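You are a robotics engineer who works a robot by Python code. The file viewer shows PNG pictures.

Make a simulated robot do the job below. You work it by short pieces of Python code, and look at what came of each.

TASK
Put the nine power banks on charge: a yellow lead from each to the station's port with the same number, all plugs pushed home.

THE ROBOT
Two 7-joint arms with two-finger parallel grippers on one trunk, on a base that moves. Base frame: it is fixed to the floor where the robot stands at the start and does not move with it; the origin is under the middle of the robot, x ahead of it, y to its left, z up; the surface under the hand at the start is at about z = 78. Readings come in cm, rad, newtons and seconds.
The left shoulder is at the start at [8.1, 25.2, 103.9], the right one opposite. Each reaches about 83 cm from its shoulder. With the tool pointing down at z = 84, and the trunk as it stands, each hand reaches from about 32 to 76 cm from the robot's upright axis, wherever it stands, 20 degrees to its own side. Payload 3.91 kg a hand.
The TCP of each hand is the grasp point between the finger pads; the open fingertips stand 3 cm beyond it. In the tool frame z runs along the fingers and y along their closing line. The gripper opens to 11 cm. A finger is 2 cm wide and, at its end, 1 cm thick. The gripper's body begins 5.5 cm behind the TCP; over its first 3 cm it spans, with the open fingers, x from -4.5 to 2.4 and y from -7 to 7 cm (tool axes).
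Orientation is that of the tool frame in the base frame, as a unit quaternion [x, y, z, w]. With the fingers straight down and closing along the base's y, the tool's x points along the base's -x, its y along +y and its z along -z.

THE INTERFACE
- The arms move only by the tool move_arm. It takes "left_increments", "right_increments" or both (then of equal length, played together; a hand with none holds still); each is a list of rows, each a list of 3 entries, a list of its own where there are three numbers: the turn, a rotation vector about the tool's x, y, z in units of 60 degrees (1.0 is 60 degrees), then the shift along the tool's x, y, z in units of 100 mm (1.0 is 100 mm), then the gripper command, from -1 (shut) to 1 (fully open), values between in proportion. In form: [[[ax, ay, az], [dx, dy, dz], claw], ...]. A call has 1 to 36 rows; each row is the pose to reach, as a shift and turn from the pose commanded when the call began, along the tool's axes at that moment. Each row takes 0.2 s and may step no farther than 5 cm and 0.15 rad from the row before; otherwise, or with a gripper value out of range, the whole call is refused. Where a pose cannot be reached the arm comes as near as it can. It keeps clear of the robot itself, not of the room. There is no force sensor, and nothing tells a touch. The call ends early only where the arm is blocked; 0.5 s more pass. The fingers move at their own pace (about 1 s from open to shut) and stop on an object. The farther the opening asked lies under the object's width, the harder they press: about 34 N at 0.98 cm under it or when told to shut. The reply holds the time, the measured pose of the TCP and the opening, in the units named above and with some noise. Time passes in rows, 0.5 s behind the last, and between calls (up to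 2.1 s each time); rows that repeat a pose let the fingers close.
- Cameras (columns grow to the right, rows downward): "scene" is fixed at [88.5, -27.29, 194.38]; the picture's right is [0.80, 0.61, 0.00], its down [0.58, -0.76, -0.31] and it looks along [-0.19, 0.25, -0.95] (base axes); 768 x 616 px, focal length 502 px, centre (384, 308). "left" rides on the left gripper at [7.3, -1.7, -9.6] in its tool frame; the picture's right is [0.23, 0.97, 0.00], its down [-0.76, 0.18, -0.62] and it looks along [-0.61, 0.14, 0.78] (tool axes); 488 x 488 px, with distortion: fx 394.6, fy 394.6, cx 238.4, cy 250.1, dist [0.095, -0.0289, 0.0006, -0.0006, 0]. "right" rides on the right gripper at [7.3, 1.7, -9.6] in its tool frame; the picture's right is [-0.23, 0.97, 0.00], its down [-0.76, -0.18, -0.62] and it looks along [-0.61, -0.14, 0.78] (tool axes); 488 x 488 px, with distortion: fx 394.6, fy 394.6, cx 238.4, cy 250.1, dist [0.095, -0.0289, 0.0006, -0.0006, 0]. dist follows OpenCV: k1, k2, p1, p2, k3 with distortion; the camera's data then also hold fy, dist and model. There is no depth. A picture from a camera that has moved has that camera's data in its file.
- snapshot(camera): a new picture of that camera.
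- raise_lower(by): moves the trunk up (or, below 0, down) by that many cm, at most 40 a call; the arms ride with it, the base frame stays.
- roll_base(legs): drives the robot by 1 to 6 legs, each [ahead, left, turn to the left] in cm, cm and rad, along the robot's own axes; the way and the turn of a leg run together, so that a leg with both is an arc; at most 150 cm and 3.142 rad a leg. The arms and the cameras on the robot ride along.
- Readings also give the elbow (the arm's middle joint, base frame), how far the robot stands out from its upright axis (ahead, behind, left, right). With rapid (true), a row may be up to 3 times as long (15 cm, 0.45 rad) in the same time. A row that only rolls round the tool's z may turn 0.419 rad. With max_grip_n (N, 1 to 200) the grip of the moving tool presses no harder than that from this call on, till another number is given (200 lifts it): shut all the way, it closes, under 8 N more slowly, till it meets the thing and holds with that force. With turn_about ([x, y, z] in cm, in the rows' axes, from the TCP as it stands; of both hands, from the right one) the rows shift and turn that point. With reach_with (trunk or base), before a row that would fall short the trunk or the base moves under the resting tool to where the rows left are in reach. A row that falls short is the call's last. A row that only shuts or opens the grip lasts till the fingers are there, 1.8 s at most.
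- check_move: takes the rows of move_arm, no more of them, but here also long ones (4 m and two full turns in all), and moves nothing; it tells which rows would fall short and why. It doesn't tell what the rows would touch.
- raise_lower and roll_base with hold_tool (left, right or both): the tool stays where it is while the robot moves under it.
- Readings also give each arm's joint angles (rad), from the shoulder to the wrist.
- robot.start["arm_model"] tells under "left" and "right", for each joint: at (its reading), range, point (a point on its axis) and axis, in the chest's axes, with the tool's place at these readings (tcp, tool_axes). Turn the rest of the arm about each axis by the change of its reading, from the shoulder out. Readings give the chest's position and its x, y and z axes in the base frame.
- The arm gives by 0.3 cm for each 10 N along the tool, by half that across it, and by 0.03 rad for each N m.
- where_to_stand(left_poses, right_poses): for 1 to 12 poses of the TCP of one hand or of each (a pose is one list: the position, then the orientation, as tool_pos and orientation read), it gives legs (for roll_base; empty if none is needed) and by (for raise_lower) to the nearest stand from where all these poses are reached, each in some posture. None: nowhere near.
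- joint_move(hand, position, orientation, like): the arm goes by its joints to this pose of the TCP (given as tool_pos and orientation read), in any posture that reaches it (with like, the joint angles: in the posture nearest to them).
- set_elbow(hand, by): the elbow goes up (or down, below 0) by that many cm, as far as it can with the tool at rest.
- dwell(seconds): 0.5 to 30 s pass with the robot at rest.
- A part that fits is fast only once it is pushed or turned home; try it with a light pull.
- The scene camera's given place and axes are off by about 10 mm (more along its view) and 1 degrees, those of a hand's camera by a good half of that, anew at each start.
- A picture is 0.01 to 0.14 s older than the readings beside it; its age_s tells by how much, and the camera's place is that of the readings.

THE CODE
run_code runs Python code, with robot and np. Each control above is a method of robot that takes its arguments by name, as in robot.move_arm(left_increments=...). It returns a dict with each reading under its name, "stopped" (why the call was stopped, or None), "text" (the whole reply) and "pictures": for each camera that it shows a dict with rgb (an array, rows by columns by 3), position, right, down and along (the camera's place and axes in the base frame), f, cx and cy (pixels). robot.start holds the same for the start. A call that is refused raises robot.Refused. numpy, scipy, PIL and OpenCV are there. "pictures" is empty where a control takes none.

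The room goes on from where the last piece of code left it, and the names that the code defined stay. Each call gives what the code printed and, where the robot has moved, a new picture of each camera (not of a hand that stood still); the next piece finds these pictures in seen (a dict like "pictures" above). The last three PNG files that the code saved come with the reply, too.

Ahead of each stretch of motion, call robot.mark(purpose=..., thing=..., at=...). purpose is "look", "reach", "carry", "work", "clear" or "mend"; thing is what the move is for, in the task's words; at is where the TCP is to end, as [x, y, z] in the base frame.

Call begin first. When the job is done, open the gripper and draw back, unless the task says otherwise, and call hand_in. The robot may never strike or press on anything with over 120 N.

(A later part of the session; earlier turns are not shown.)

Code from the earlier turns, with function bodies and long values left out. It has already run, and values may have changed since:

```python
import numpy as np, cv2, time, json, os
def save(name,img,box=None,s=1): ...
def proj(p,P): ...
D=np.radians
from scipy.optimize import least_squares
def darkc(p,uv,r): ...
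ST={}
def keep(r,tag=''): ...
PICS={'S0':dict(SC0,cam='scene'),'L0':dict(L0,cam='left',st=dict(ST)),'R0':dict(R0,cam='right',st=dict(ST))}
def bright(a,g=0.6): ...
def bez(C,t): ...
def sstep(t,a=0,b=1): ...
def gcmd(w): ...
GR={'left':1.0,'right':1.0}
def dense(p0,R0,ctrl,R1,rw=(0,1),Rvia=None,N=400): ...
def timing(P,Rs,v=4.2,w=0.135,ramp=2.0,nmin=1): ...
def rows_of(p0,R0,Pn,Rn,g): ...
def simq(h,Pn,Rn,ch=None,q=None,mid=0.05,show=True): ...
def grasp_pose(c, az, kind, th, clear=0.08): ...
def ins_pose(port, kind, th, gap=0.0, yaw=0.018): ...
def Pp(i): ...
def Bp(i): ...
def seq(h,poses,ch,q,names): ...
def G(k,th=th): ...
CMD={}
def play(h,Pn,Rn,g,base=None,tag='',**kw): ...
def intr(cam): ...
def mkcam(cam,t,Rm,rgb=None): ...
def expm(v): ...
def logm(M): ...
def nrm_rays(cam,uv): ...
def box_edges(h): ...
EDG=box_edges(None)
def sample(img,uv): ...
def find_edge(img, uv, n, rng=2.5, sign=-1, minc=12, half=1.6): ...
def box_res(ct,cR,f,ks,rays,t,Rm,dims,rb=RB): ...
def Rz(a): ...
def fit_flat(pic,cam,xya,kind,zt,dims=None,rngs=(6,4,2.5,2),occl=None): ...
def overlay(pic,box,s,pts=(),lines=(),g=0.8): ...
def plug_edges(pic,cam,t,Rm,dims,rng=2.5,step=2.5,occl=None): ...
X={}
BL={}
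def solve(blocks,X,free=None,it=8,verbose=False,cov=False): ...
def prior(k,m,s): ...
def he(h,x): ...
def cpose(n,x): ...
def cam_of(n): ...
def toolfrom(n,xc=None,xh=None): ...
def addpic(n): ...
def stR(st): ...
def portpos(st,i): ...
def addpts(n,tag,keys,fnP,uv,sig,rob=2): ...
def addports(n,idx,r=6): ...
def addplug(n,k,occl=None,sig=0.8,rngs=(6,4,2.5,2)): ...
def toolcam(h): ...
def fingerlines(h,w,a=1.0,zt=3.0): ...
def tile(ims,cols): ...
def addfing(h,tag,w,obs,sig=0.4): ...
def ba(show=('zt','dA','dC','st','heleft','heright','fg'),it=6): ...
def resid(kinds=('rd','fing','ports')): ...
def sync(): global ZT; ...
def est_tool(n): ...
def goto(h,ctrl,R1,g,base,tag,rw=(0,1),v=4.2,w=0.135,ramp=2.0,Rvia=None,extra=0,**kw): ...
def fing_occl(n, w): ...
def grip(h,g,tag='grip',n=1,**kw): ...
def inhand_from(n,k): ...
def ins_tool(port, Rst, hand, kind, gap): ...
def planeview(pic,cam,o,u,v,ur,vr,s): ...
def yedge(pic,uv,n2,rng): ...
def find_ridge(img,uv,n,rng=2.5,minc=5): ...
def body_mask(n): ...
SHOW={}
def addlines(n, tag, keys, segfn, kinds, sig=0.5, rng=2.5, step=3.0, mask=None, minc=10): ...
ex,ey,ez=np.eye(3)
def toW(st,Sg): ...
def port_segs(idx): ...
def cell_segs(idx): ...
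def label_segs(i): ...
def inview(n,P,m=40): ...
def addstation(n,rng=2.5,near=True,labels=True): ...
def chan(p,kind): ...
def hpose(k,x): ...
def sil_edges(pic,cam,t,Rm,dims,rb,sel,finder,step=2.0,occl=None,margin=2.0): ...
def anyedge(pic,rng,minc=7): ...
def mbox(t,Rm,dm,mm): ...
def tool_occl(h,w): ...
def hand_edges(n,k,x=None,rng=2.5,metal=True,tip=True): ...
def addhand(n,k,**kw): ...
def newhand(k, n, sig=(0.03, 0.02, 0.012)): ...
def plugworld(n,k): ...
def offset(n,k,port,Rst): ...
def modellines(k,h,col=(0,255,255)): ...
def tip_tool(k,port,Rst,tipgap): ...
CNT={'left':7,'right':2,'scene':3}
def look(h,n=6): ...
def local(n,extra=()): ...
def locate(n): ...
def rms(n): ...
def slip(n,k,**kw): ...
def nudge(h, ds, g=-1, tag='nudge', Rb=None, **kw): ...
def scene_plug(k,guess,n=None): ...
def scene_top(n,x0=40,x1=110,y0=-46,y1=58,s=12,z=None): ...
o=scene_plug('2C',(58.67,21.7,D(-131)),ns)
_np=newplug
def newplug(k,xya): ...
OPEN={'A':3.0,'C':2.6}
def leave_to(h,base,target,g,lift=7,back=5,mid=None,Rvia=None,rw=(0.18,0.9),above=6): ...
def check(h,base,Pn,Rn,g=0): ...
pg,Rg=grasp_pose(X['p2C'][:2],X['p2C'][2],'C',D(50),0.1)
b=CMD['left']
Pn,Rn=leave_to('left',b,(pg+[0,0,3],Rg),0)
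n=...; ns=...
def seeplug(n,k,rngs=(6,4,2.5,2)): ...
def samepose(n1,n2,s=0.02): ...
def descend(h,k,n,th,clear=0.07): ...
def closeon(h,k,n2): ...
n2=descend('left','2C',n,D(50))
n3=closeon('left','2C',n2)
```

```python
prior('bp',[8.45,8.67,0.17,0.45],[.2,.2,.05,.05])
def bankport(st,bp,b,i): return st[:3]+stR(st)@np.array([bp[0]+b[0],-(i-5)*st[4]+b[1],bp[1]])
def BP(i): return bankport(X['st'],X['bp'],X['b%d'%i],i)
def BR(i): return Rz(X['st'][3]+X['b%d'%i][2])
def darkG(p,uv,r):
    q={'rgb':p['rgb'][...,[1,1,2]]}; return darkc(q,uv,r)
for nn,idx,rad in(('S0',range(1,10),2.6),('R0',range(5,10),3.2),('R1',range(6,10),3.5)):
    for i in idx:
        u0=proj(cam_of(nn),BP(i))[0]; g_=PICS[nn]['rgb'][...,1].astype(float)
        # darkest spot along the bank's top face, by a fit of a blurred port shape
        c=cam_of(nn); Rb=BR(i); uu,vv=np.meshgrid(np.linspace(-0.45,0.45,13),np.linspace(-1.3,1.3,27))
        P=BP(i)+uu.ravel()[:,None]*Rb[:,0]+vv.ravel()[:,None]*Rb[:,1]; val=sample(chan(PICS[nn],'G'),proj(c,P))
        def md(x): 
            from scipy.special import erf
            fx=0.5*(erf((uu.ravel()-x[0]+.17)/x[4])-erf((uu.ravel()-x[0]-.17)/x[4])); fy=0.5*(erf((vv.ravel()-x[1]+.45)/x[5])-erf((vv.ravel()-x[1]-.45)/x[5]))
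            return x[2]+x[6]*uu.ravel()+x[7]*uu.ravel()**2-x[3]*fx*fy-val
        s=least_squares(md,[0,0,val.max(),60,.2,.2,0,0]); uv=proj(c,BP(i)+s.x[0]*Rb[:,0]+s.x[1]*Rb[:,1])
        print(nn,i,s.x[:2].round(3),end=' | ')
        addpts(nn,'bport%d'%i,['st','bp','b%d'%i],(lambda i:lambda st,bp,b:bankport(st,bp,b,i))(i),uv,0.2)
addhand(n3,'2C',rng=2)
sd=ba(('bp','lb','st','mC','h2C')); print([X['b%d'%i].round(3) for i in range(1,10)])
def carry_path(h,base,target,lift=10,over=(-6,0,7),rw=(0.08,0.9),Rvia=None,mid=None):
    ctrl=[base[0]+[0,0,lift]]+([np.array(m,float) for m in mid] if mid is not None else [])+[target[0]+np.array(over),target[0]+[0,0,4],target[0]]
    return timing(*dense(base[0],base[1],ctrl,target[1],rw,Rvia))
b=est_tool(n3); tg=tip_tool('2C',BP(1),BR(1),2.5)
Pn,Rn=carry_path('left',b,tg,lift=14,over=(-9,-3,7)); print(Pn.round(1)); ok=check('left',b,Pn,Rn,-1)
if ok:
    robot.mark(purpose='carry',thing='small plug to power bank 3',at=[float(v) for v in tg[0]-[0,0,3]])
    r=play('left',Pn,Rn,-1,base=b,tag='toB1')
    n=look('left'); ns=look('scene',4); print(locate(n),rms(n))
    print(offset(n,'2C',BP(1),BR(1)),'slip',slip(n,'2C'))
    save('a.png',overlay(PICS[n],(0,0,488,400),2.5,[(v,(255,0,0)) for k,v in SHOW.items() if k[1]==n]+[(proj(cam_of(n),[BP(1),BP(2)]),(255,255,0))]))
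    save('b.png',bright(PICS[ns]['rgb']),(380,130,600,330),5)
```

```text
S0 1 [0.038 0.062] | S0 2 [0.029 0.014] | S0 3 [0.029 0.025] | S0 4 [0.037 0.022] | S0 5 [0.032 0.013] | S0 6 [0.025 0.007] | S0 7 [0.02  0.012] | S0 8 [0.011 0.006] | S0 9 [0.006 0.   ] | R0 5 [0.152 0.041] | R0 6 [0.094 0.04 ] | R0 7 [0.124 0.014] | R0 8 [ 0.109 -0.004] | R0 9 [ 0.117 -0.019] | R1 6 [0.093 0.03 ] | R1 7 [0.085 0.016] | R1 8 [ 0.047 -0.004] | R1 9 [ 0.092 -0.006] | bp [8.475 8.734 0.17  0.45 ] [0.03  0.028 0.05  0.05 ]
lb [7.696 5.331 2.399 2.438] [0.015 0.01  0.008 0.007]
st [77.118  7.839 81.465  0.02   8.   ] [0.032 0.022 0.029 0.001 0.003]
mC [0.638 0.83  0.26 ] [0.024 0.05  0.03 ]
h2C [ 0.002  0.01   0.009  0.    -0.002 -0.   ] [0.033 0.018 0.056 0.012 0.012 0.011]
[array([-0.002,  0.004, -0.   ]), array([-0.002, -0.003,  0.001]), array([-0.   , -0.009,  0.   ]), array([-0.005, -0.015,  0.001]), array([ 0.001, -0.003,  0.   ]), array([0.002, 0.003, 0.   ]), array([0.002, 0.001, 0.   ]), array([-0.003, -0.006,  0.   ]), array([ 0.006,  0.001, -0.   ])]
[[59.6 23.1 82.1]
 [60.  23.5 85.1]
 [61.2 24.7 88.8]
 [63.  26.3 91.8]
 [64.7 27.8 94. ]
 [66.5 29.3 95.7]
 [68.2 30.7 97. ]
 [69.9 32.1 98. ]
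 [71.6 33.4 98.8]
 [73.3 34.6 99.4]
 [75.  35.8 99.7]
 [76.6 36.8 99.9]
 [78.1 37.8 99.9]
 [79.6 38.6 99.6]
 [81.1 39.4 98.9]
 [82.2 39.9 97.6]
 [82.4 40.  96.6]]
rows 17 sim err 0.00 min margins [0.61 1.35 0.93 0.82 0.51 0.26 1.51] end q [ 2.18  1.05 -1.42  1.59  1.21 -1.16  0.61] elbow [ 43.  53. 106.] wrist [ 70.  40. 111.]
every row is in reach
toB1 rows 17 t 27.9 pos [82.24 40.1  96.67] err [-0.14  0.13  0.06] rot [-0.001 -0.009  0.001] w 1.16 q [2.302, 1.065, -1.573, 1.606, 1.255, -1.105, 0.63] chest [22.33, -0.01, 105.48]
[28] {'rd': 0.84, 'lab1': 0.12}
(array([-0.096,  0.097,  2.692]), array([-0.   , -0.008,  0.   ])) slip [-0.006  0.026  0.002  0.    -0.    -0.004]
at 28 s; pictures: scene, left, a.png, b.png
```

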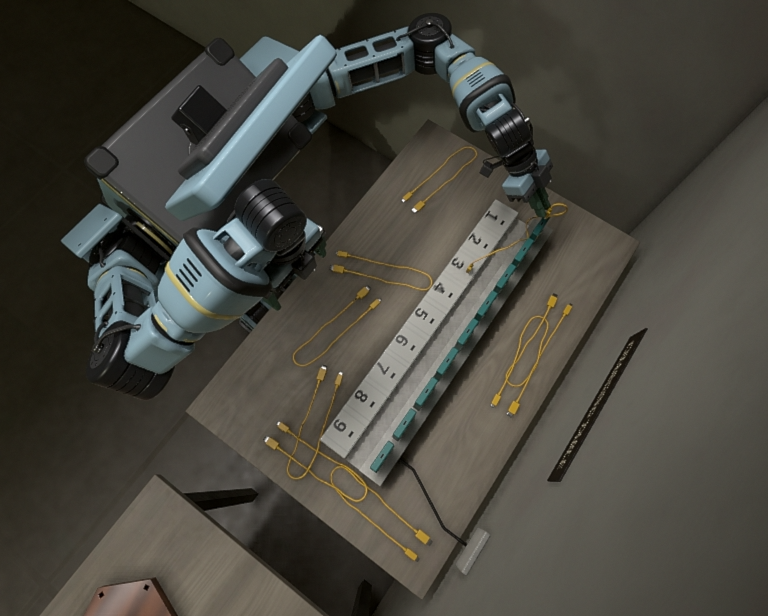

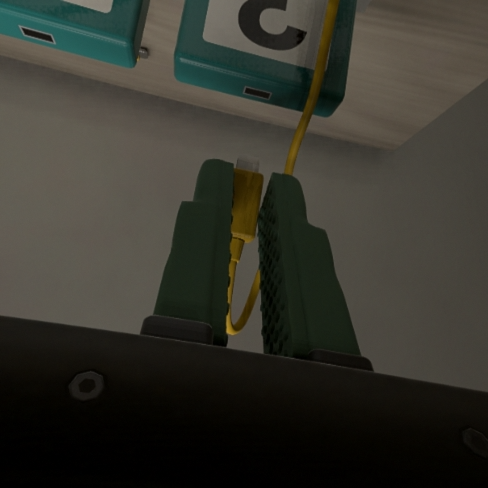

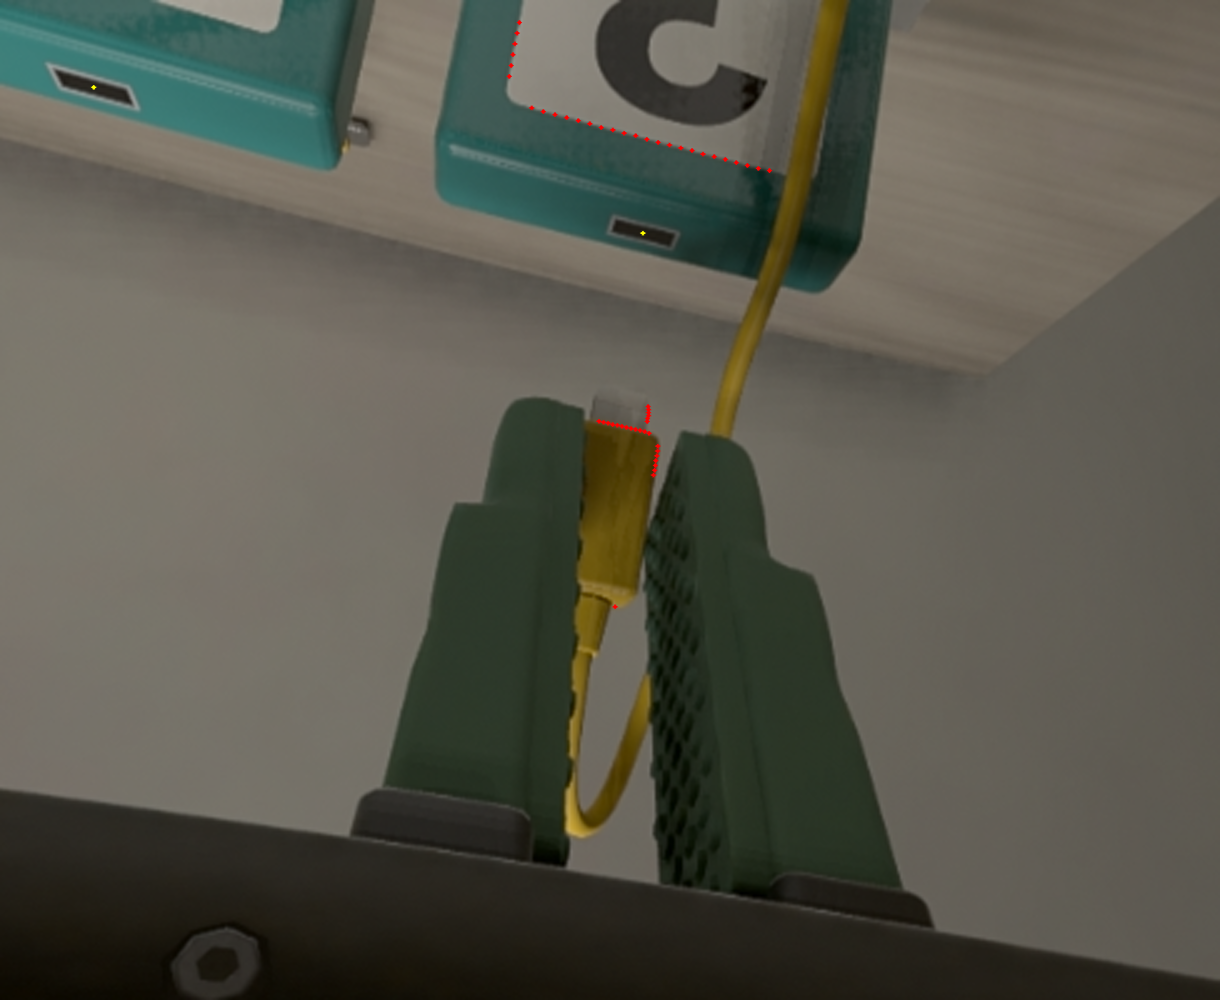

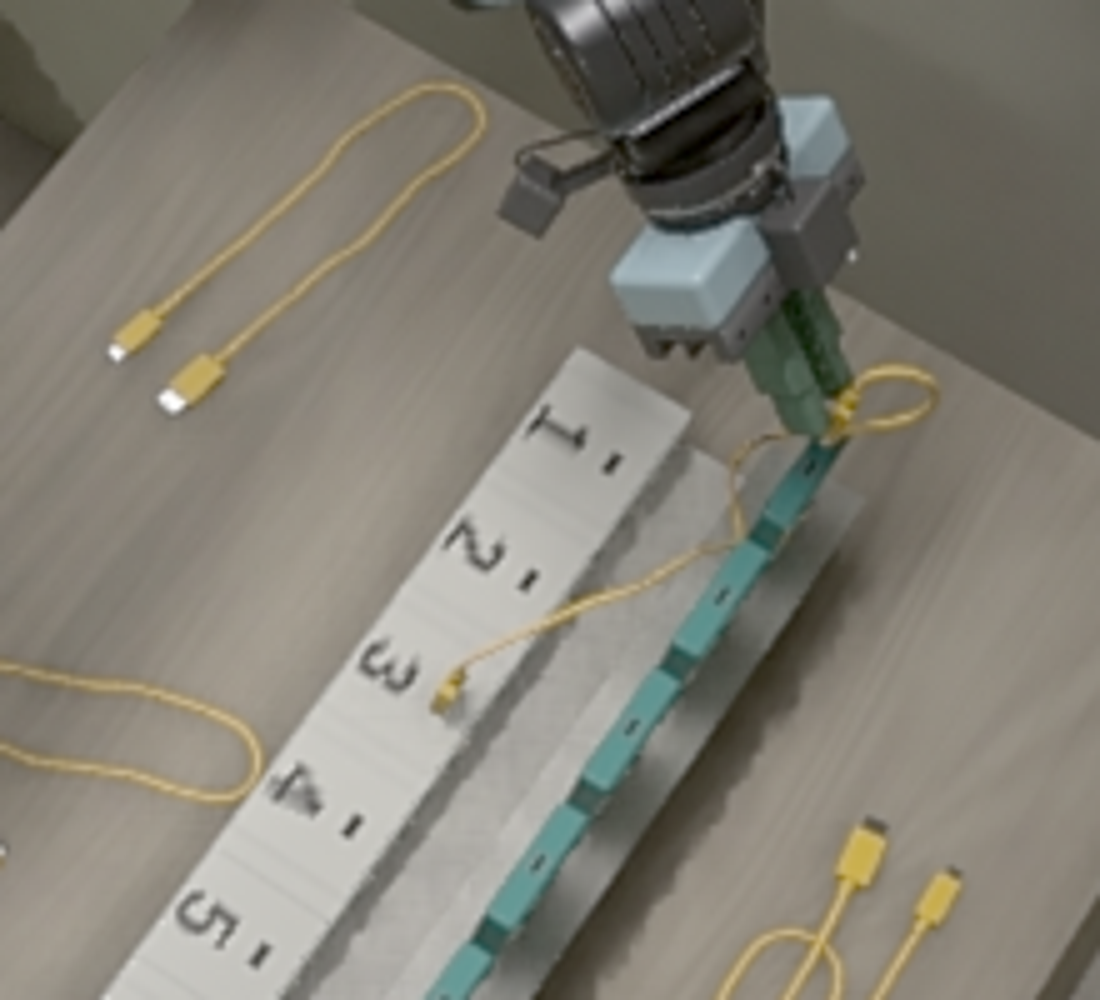

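```python
def bport_segs(i):
    def f(st,bp,b):
        L=[]; a,w=bp[2:4]
        for s in(-1,1):
            L.append([[s*a,-w+.1,0],[s*a,w-.1,0],-s*ex]); L.append([[-a+.1,s*w,0],[a-.1,s*w,0],-s*ey])
        L=np.array(L,float)@Rz(b[2]).T; L[:,:2]+=[bp[0]+b[0],-(i-5)*st[4]+b[1],bp[1]]
        return toW(st,L)
    return f
def addbports(n,rng):
    m=body_mask(n); o=[]
    for i in range(1,10):
        if inview(n,BP(i),0) and np.linalg.norm(cam_of(n)['position']-BP(i))<24:
            o.append(addlines(n,'bpe%d'%i,['st','bp','b%d'%i],bport_segs(i),('R','e'),rng=rng,mask=m,step=1.5,minc=12))
    return o
def locate(n,rngs=(7,4,2.5)):
    for rng in rngs:
        o=addstation(n,rng); local(n)
    for rng in(2.5,1.8):
        o2=addbports(n,rng)
        if o2: local(n)
    return o,o2
print(locate(n)); sd=ba(('bp','lb')); print(locate(n,(2,)),rms(n)); sd=ba(('bp','lb','b1','b2','c'+n))
print(offset(n,'2C',BP(1),BR(1)))
def near(h,k,n,port,Rp,gap=0.3):
    tp,tR=tip_tool(k,port,Rp,gap)
    goto(h,[tp+[0,0,1.0],tp],tR,-1,est_tool(n),'near'+k,v=1.2)
    n=look(h); print(locate(n),rms(n)); print('offset',offset(n,k,port,Rp),'slip',slip(n,k,metal=False)); return n
n=near('left','2C',n,BP(1),BR(1))
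sd=ba(('bp','lb','b1','c'+n)); print(offset(n,'2C',BP(1),BR(1)))
save('a.png',overlay(PICS[n],(190,100,320,230),8,[(v,(255,0,0)) for k,v in SHOW.items() if k[1]==n and k[0]!='hand'],modellines('2C','left')))
save('b.png',overlay(PICS[n],(0,0,488,400),2.5,[(v,(255,0,0)) for k,v in SHOW.items() if k[1]==n]))
```

```text
([28], [23, 33])
bp [8.476 8.727 0.151 0.462] [0.027 0.023 0.01  0.014]
lb [7.694 5.329 2.399 2.437] [0.015 0.01  0.008 0.007]
([28], [24, 30]) {'rd': 0.74, 'lab1': 0.1, 'bpe1': 0.1, 'bpe2': 0.04}
bp [8.476 8.727 0.152 0.45 ] [0.029 0.024 0.01  0.05 ]
lb [7.694 5.329 2.399 2.437] [0.015 0.01  0.008 0.007]
b1 [-0.008 -0.002  0.   ] [0.014 0.013 0.004]
b2 [-0.    -0.004  0.001] [0.014 0.013 0.005]
cL16 [ 0.048  0.164  0.038 -0.    -0.002 -0.001] [0.05  0.032 0.047 0.002 0.001 0.001]
(array([-0.094,  0.097,  2.694]), array([-0.   , -0.008, -0.   ]))
near2C rows 4 t 29.3 pos [82.54 40.02 94.22] err [ 0.17  0.06 -0.17] rot [ 0.001  0.005 -0.004] w 1.16 q [2.26, 1.058, -1.599, 1.6, 1.23, -1.061, 0.649] chest [22.21, -0.04, 105.66]
([48, 28], [0, 30]) {'rd': 0.78, 'lab1': 0.12, 'lab2': 0.11, 'bpe2': 0.16}
offset (array([ 0.117, -0.047,  0.185]), array([ 0.   ,  0.006, -0.003])) slip [-0.008  0.027  0.002  0.    -0.    -0.004]
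bp [8.481 8.722 0.15  0.45 ] [0.027 0.021 0.009 0.05 ]
lb [7.696 5.329 2.398 2.436] [0.015 0.01  0.007 0.007]
b1 [-0.006 -0.    -0.001] [0.013 0.012 0.004]
cL17 [-0.076  0.134 -0.07   0.001 -0.002 -0.001] [0.044 0.03  0.038 0.001 0.001 0.001]
(array([ 0.111, -0.047,  0.191]), array([ 0.   ,  0.006, -0.002]))
at 29 s; pictures: scene, left, a.png, b.png
```

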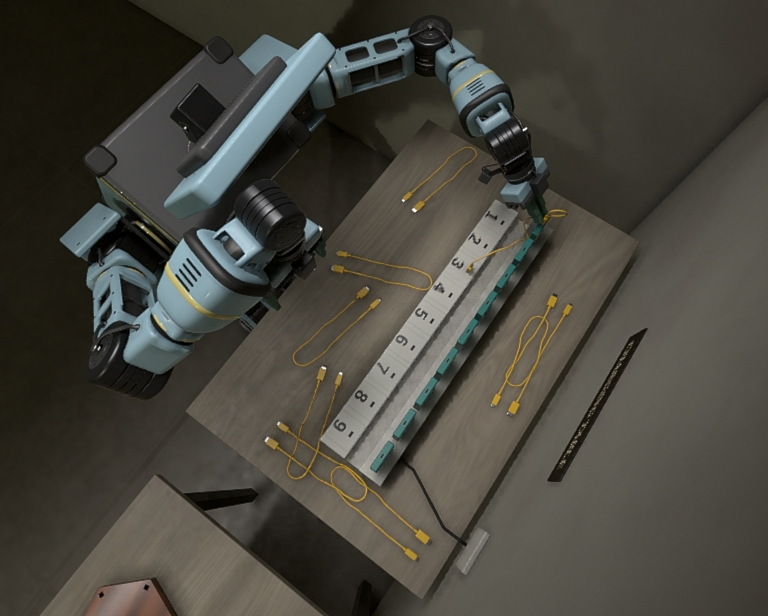

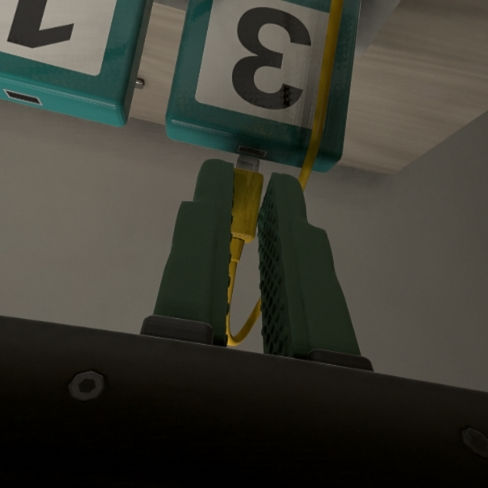

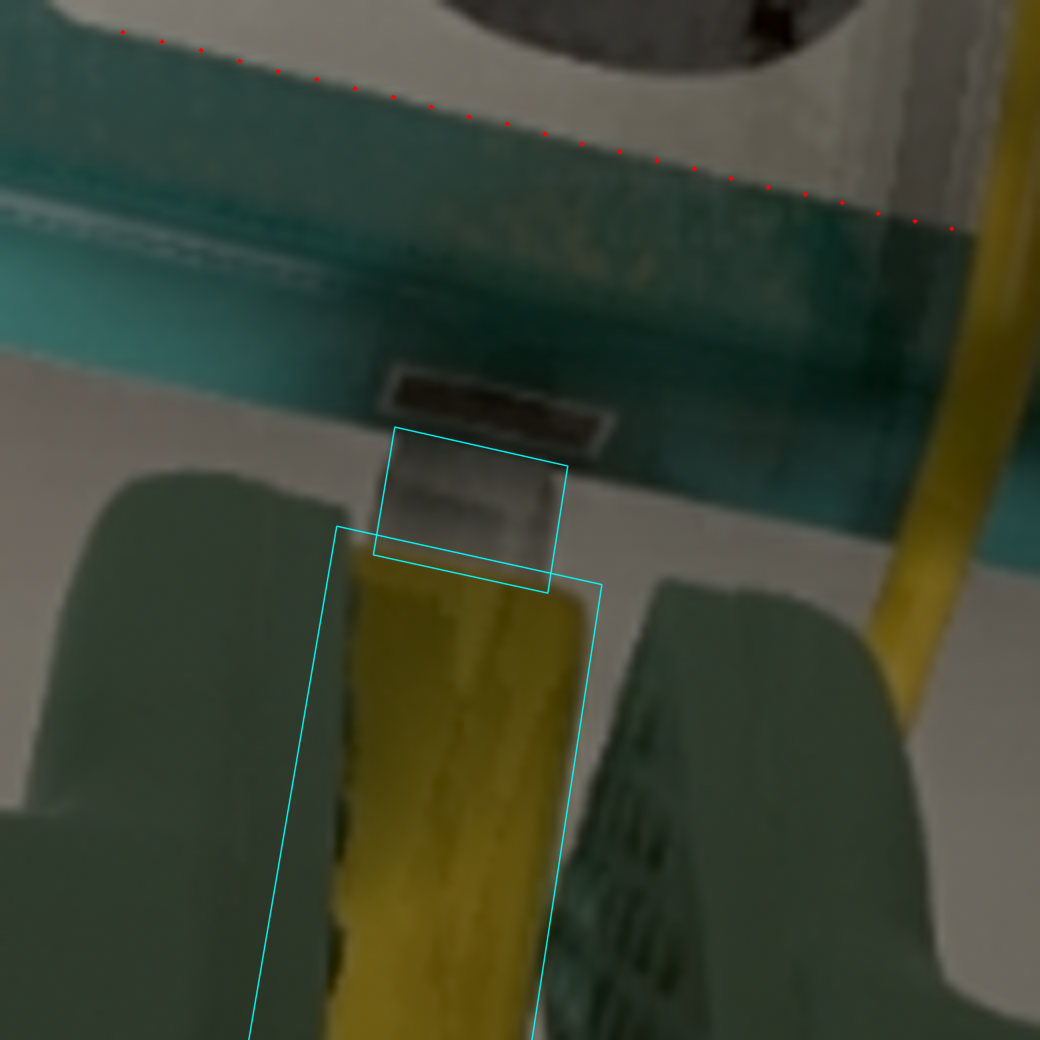

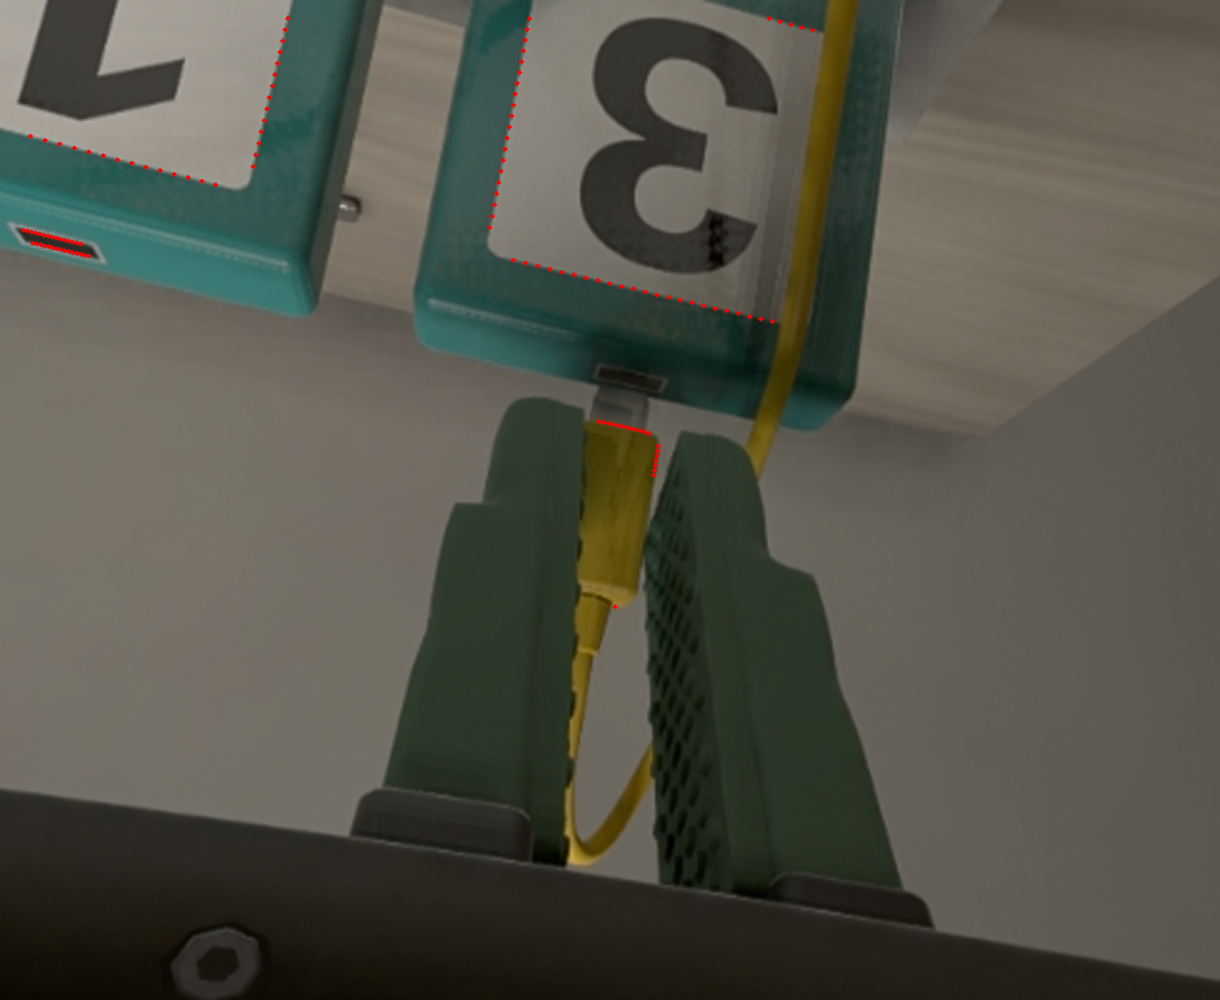

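```python
def rehand(n,k,metal=True,tip=False):
    for key in [q for q in BL if q[0]=='hand' and 'h'+k in BL[q][0]]: del BL[key]
    for rng in(4,2):
        addhand(n,k,rng=rng,metal=metal,tip=tip); solve([q for q in BL.values() if 'h'+k in q[0]],X,free={'h'+k})
rehand(n,'2C'); print(X['h2C']); o,_=offset(n,'2C',BP(1),BR(1)); print(o)
robot.mark(purpose='work',thing='push the small plug home in power bank 3',at=[float(v) for v in tip_tool('2C',BP(1),BR(1),-0.6)[0]])
d=BR(1)@np.array([-o[0],-o[1],0])
r=nudge('left',[d+[0,0,-0.05],d+[0,0,-0.12]],tag='align')
n=look('left'); print(locate(n),rms(n)); print('offset',offset(n,'2C',BP(1),BR(1)),'slip',slip(n,'2C',metal=False))
save('a.png',overlay(PICS[n],(190,100,320,230),8,[],modellines('2C','left')))
```

```text
[-0.01   0.029  0.009  0.    -0.001 -0.001]
[ 0.114 -0.067  0.199]
align rows 2 t 29.9 pos [82.3  40.19 94.24] err [ 0.05  0.17 -0.03] rot [-0.     0.005 -0.002] w 1.16 q [2.258, 1.065, -1.599, 1.604, 1.23, -1.059, 0.648] chest [22.22, -0.04, 105.66]
([50, 28], [9, 29]) {'rd': 0.64, 'lab1': 0.17, 'lab2': 0.14, 'bpe1': 0.34, 'bpe2': 0.12}
offset (array([-0.018,  0.106,  0.155]), array([-0.001,  0.003, -0.   ])) slip [ 0.002  0.009  0.002  0.001 -0.    -0.006]
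at 30 s; pictures: scene, a.png
```

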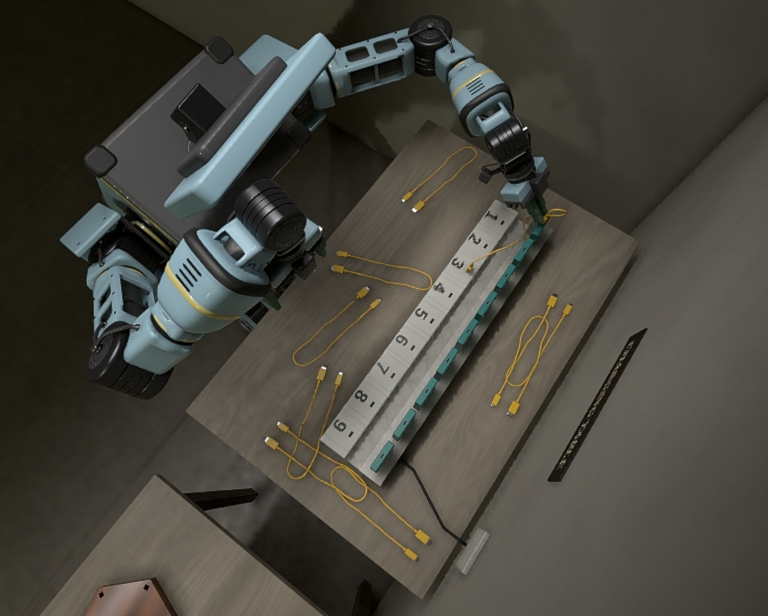

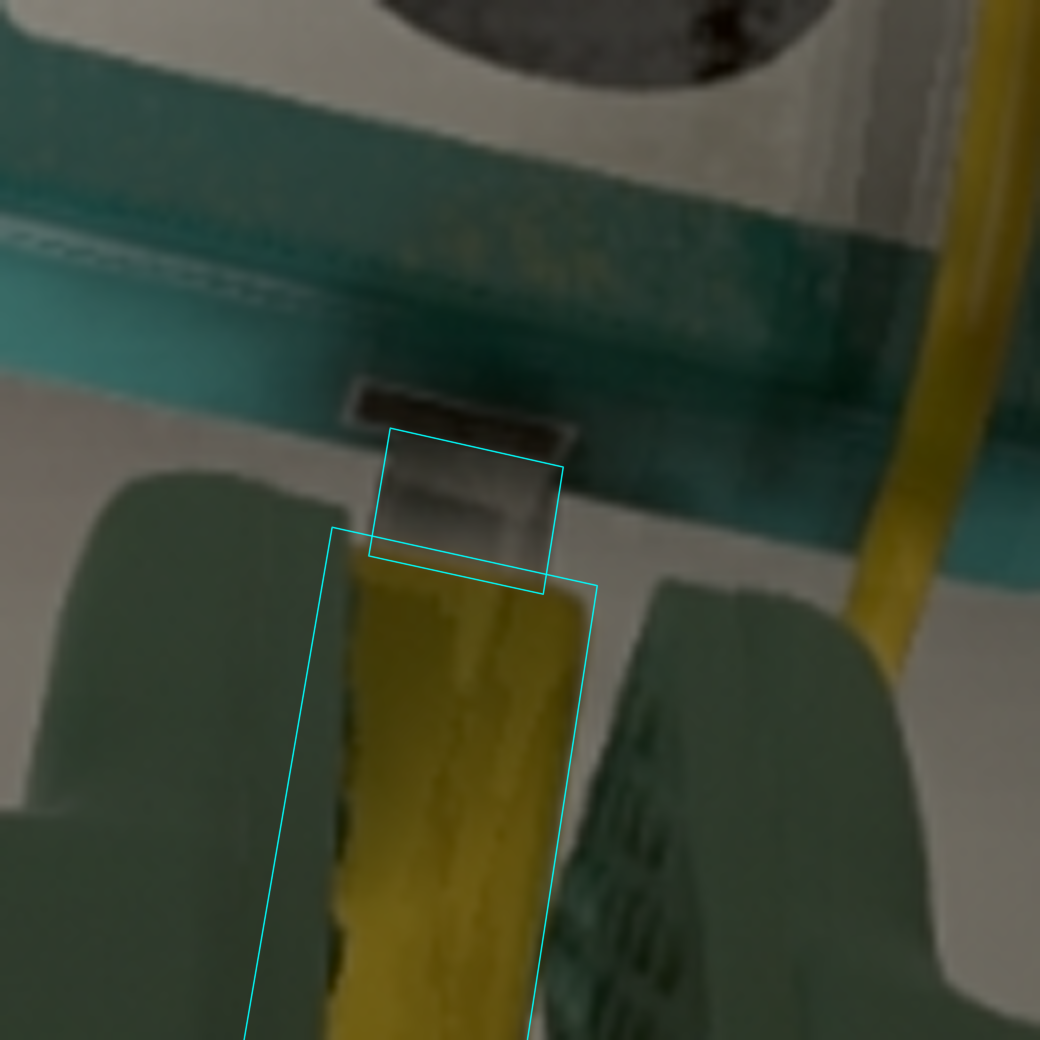

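```python
n=look('left'); print(PICS[n]['position'],PICS['L%d'%(CNT['left']-2)]['position'],PICS[n]['age_s'])
del BL['rd',n]; pr_=X['cL%d'%(CNT['left']-2)].copy(); X['c'+n]=pr_.copy(); BL['rd',n]=(['c'+n],lambda x:(x-pr_)/[.1,.1,.1,.002,.002,.002],0)
print(locate(n),rms(n)); print('offset',offset(n,'2C',BP(1),BR(1)))
for k in('L7','L16','L17','L18'): print(k,PICS[k]['age_s'])
print(np.abs(PICS[n]['rgb']/PICS[n]['rgb'].mean()-PICS['L18']['rgb']/PICS['L18']['rgb'].mean()).max())
```

```text
[70.6  38.11 96.96] [70.6  38.11 96.96] 0.108
([50, 28], [10, 28]) {'rd': 0.15, 'lab1': 0.14, 'lab2': 0.11, 'bpe1': 0.23, 'bpe2': 0.13}
offset (array([0.009, 0.101, 0.138]), array([-0.001,  0.003,  0.   ]))
L7 0.081
L16 0.107
L17 0.091
L18 0.108
0.04165131
at 30 s; pictures: none, as the robot has not moved
```

```python
for key in [q for q in BL if q[1]==n]: del BL[key]
r=keep(robot.dwell(seconds=0.5),'dwell'); print(ST['time_s'],ST['left_tool_pos'],ST['left_joint angles'])
n=look('left'); print(locate(n),rms(n)); print('offset',offset(n,'2C',BP(1),BR(1)))
```

```text
30.4 [82.3, 40.19, 94.24] [2.258, 1.065, -1.599, 1.604, 1.23, -1.059, 0.648]
([50, 28], [12, 28]) {'rd': 0.55, 'lab1': 0.13, 'lab2': 0.16, 'bpe1': 0.27, 'bpe2': 0.15}
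offset (array([-0.046,  0.139,  0.156]), array([ 0.001,  0.003, -0.001]))
at 30 s; pictures: scene
```

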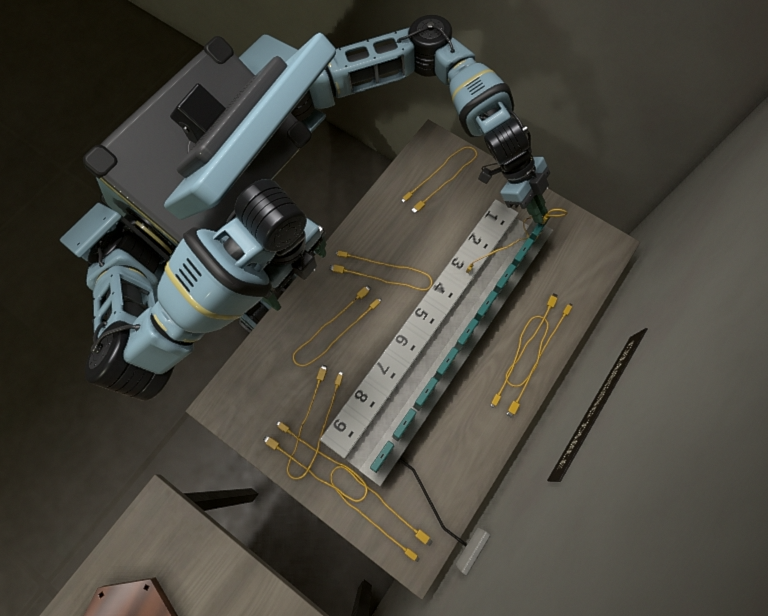

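```python
for key in [q for q in BL if q[1]=='L18']: del BL[key]
o,_=offset(n,'2C',BP(1),BR(1)); d=BR(1)@np.array([-o[0],-o[1],0])
r=nudge('left',[d+[0,0,-0.05]]*3,tag='align')
n=look('left'); print(locate(n),rms(n)); print('cmd',d,'offset',offset(n,'2C',BP(1),BR(1)))
save('a.png',overlay(PICS[n],(190,100,320,230),8,[],modellines('2C','left')))
```

```text
align rows 3 t 31.1 pos [82.41 39.98 94.14] err [ 0.11  0.1  -0.08] rot [-0.001  0.005 -0.   ] w 1.16 q [2.257, 1.063, -1.599, 1.604, 1.227, -1.059, 0.651] chest [22.2, -0.04, 105.66]
([53, 29], [11, 29]) {'rd': 0.7, 'lab1': 0.25, 'lab2': 0.21, 'bpe1': 1.86, 'bpe2': 0.12}
cmd [ 0.048 -0.138  0.   ] offset (array([-0.013,  0.064,  0.087]), array([ 0.001,  0.004, -0.   ]))
at 31 s; pictures: scene, a.png
```

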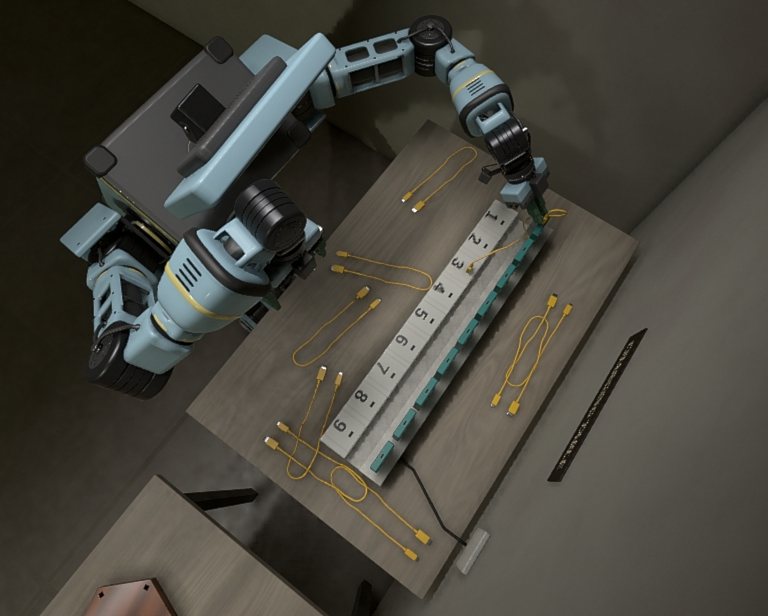

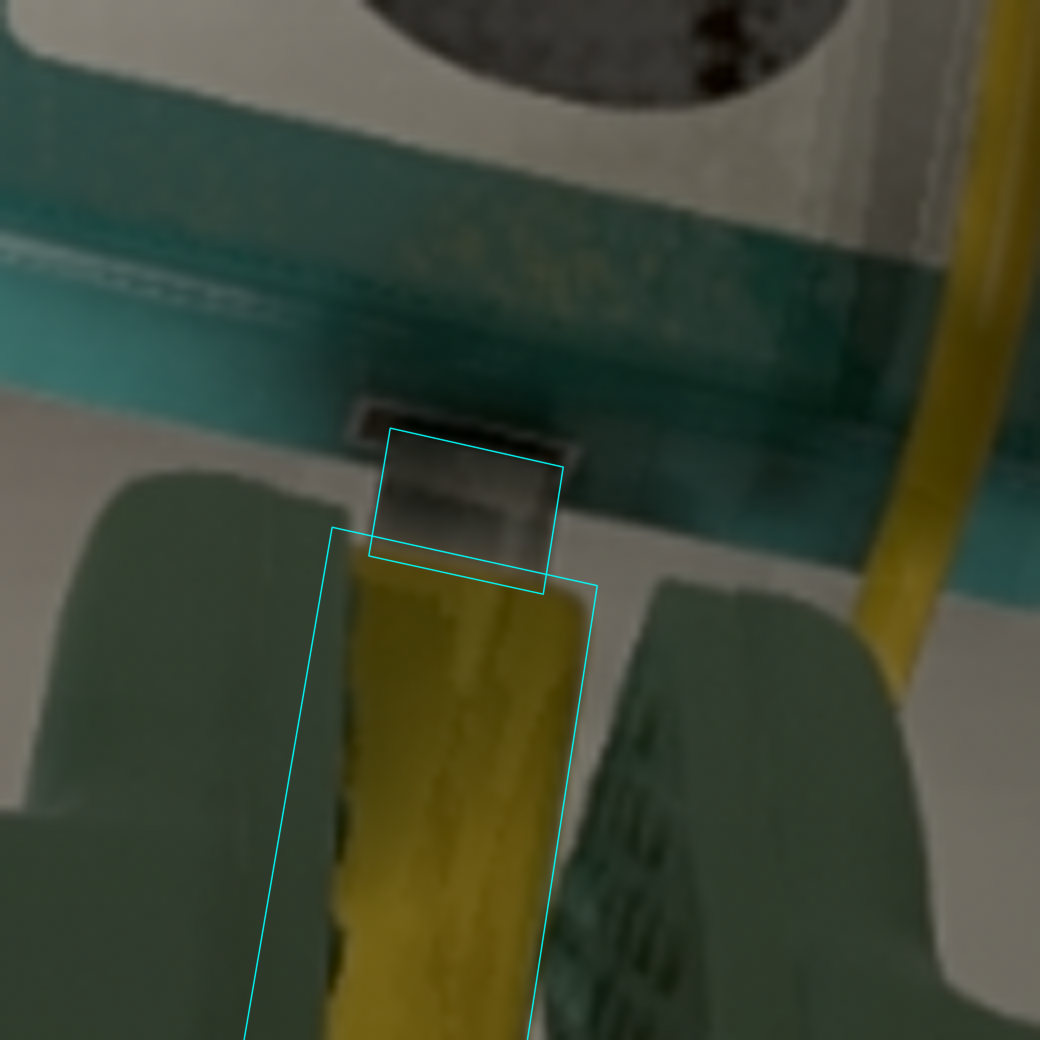

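```python
BL.pop(('bpe1',n),None); local(n)
o,_=offset(n,'2C',BP(1),BR(1)); d=BR(1)@np.array([-o[0],-o[1],0]); print(o)
r=nudge('left',[d,d+[0,0,-0.15],d+[0,0,-0.4],d+[0,0,-0.6]],tag='in')
n=look('left'); 
def addbports(n,rng):
    m=body_mask(n); o=[]
    for i in range(1,10):
        if inview(n,BP(i),0) and np.linalg.norm(cam_of(n)['position']-BP(i))<24 and np.linalg.norm(toolfrom(n)[0]+toolfrom(n)[1]@[1.0,0,4.6]-BP(i))>0.9 and i not in FULL:
            o.append(addlines(n,'bpe%d'%i,['st','bp','b%d'%i],bport_segs(i),('R','e'),rng=rng,mask=m,step=1.5,minc=12))
    return o
FULL={1}
print(locate(n),rms(n)); print('offset',offset(n,'2C',BP(1),BR(1)),'slip',slip(n,'2C',metal=False))
save('a.png',overlay(PICS[n],(190,110,320,270),7,[],modellines('2C','left')))
```

```text
[-0.     0.063  0.073]
in rows 4 t 32.2 pos [82.36 39.99 93.9 ] err [0.06 0.17 0.28] rot [-0.001 -0.002 -0.   ] w 1.16 q [2.25, 1.065, -1.597, 1.613, 1.215, -1.051, 0.663] chest [22.16, -0.05, 105.66]
([57, 30], [30]) {'rd': 0.75, 'lab1': 0.12, 'lab2': 0.08, 'bpe2': 0.16}
offset (array([-0.002, -0.074, -0.114]), array([-0.001, -0.003,  0.001])) slip [-0.004  0.004  0.002  0.001 -0.    -0.005]
at 32 s; pictures: scene, a.png
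```

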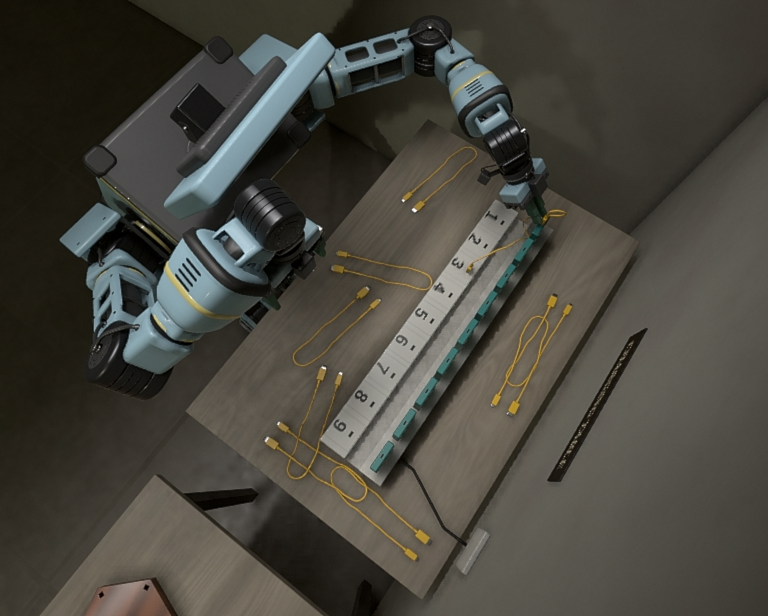

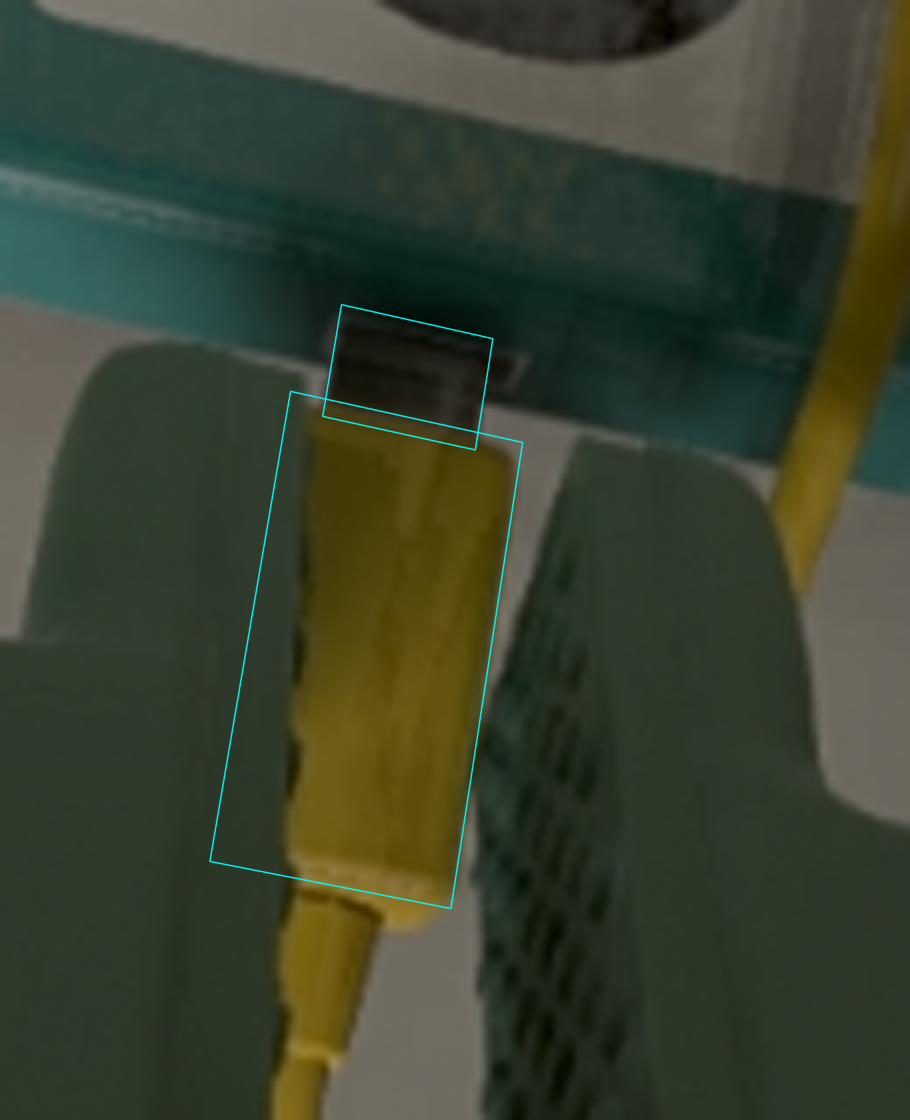

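```python
r=nudge('left',[[0,0.07,-0.05],[0,0.07,-0.3],[0,0.07,-0.5]],tag='in')
n=look('left'); print(locate(n),rms(n)); print('offset',offset(n,'2C',BP(1),BR(1)),'slip',slip(n,'2C',metal=False))
save('a.png',overlay(PICS[n],(190,110,320,270),7,[],modellines('2C','left')))
```

```text
in rows 3 t 33.3 pos [82.41 39.93 93.49] err [0.11 0.04 0.37] rot [-0.001 -0.006 -0.   ] w 1.16 q [2.239, 1.068, -1.597, 1.613, 1.208, -1.038, 0.665] chest [22.16, -0.07, 105.66]
([63, 31], [27]) {'rd': 0.93, 'lab1': 0.22, 'lab2': 0.19, 'bpe2': 0.23}
offset (array([ 0.015, -0.01 , -0.532]), array([-0.002, -0.007,  0.001])) slip [ 0.013  0.006  0.003  0.001 -0.001 -0.007]
at 33 s; pictures: scene, left, a.png
```

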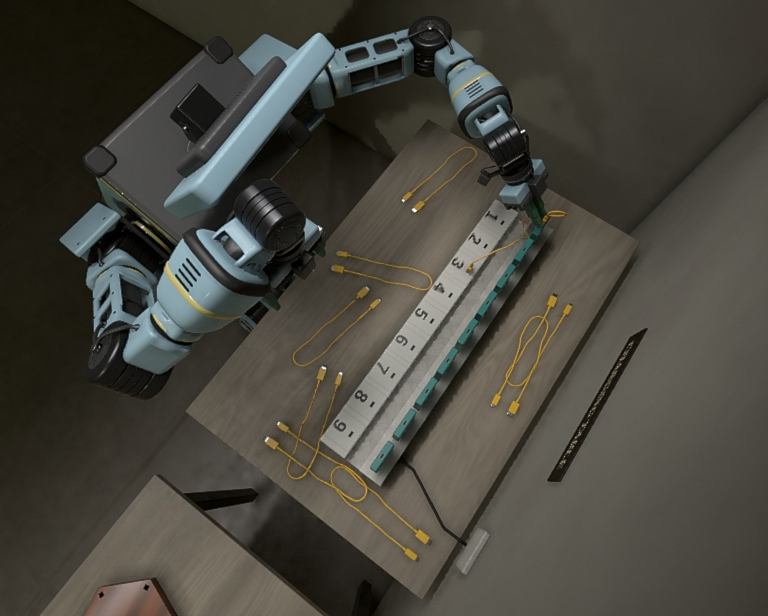

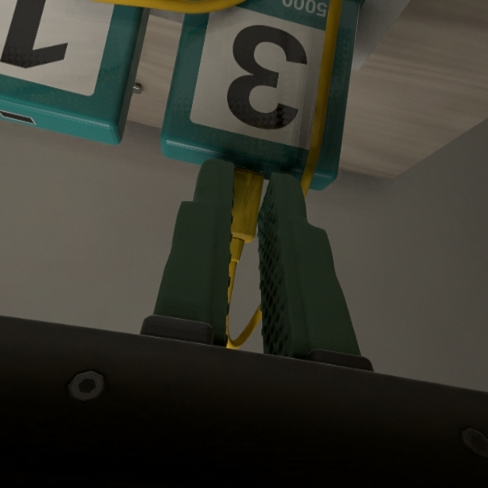

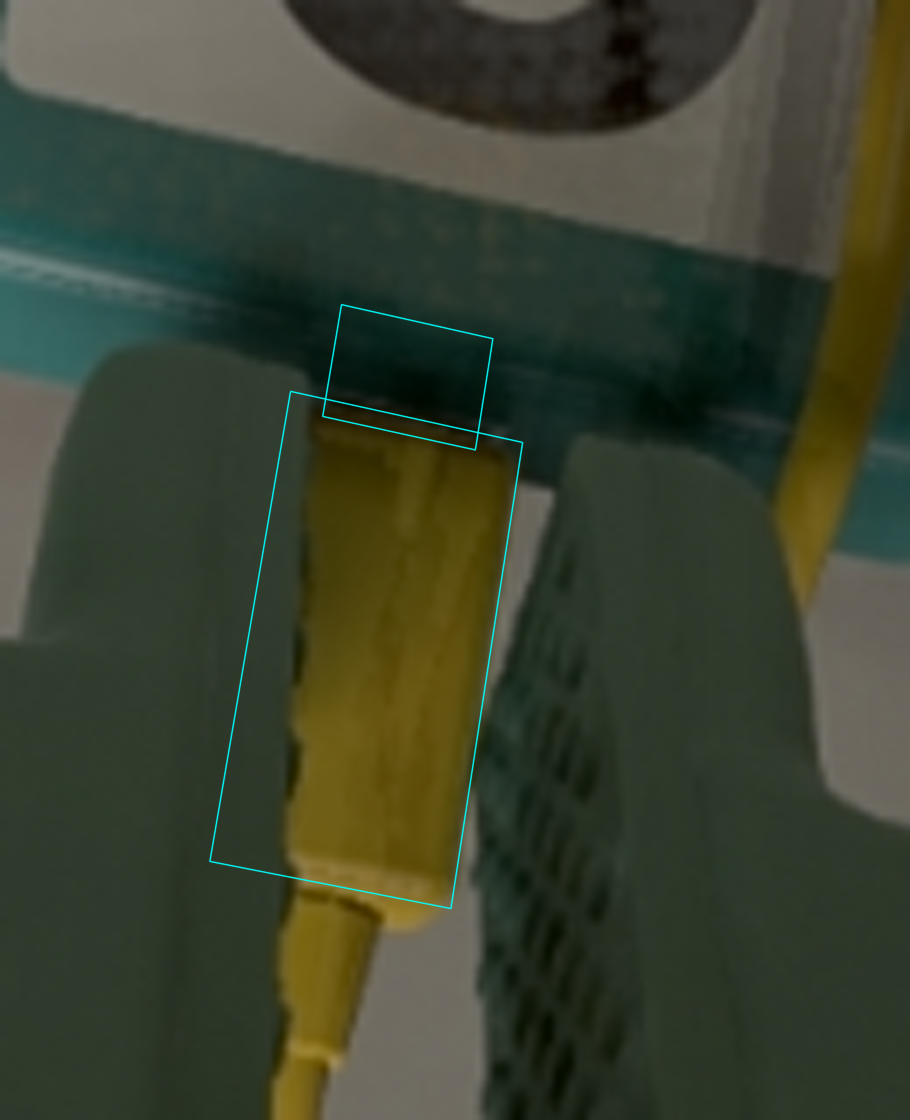

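```python
r=nudge('left',[[0,0,-0.2],[0,0,-0.4]],tag='press')
n=look('left'); locate(n); print('offset',offset(n,'2C',BP(1),BR(1)),'slip',slip(n,'2C',metal=False))
r=nudge('left',[[0,0,0.5],[0,0,0.9],[0,0,1.0]],tag='pull')
n=look('left'); locate(n); print('offset',offset(n,'2C',BP(1),BR(1)),'slip',slip(n,'2C',metal=False))
ns=look('scene',4)
save('a.png',overlay(PICS[n],(190,110,320,270),7,[],modellines('2C','left')))
save('b.png',scene_top(ns,88,110,-6,38,28))
```

```text
press rows 2 t 33.9 pos [82.38 39.92 93.36] err [0.08 0.03 0.64] rot [-0.001 -0.012 -0.   ] w 1.16 q [2.234, 1.068, -1.597, 1.613, 1.201, -1.03, 0.668] chest [22.23, 0.16, 105.86]
offset (array([ 0.049, -0.009, -0.655]), array([-0.004, -0.013,  0.003])) slip [ 0.01   0.003  0.003  0.    -0.001 -0.007]
pull rows 3 t 34.7 pos [82.42 39.93 93.47] err [ 0.12  0.04 -0.25] rot [ 0.     0.011 -0.004] w 1.16 q [2.241, 1.061, -1.592, 1.604, 1.22, -1.056, 0.654] chest [22.24, 0.14, 105.65]
offset (array([-0.009, -0.01 , -0.604]), array([-0.002,  0.01 , -0.   ])) slip [ 0.009  0.004  0.003  0.001 -0.001 -0.009]
at 35 s; pictures: scene, a.png, b.png
```

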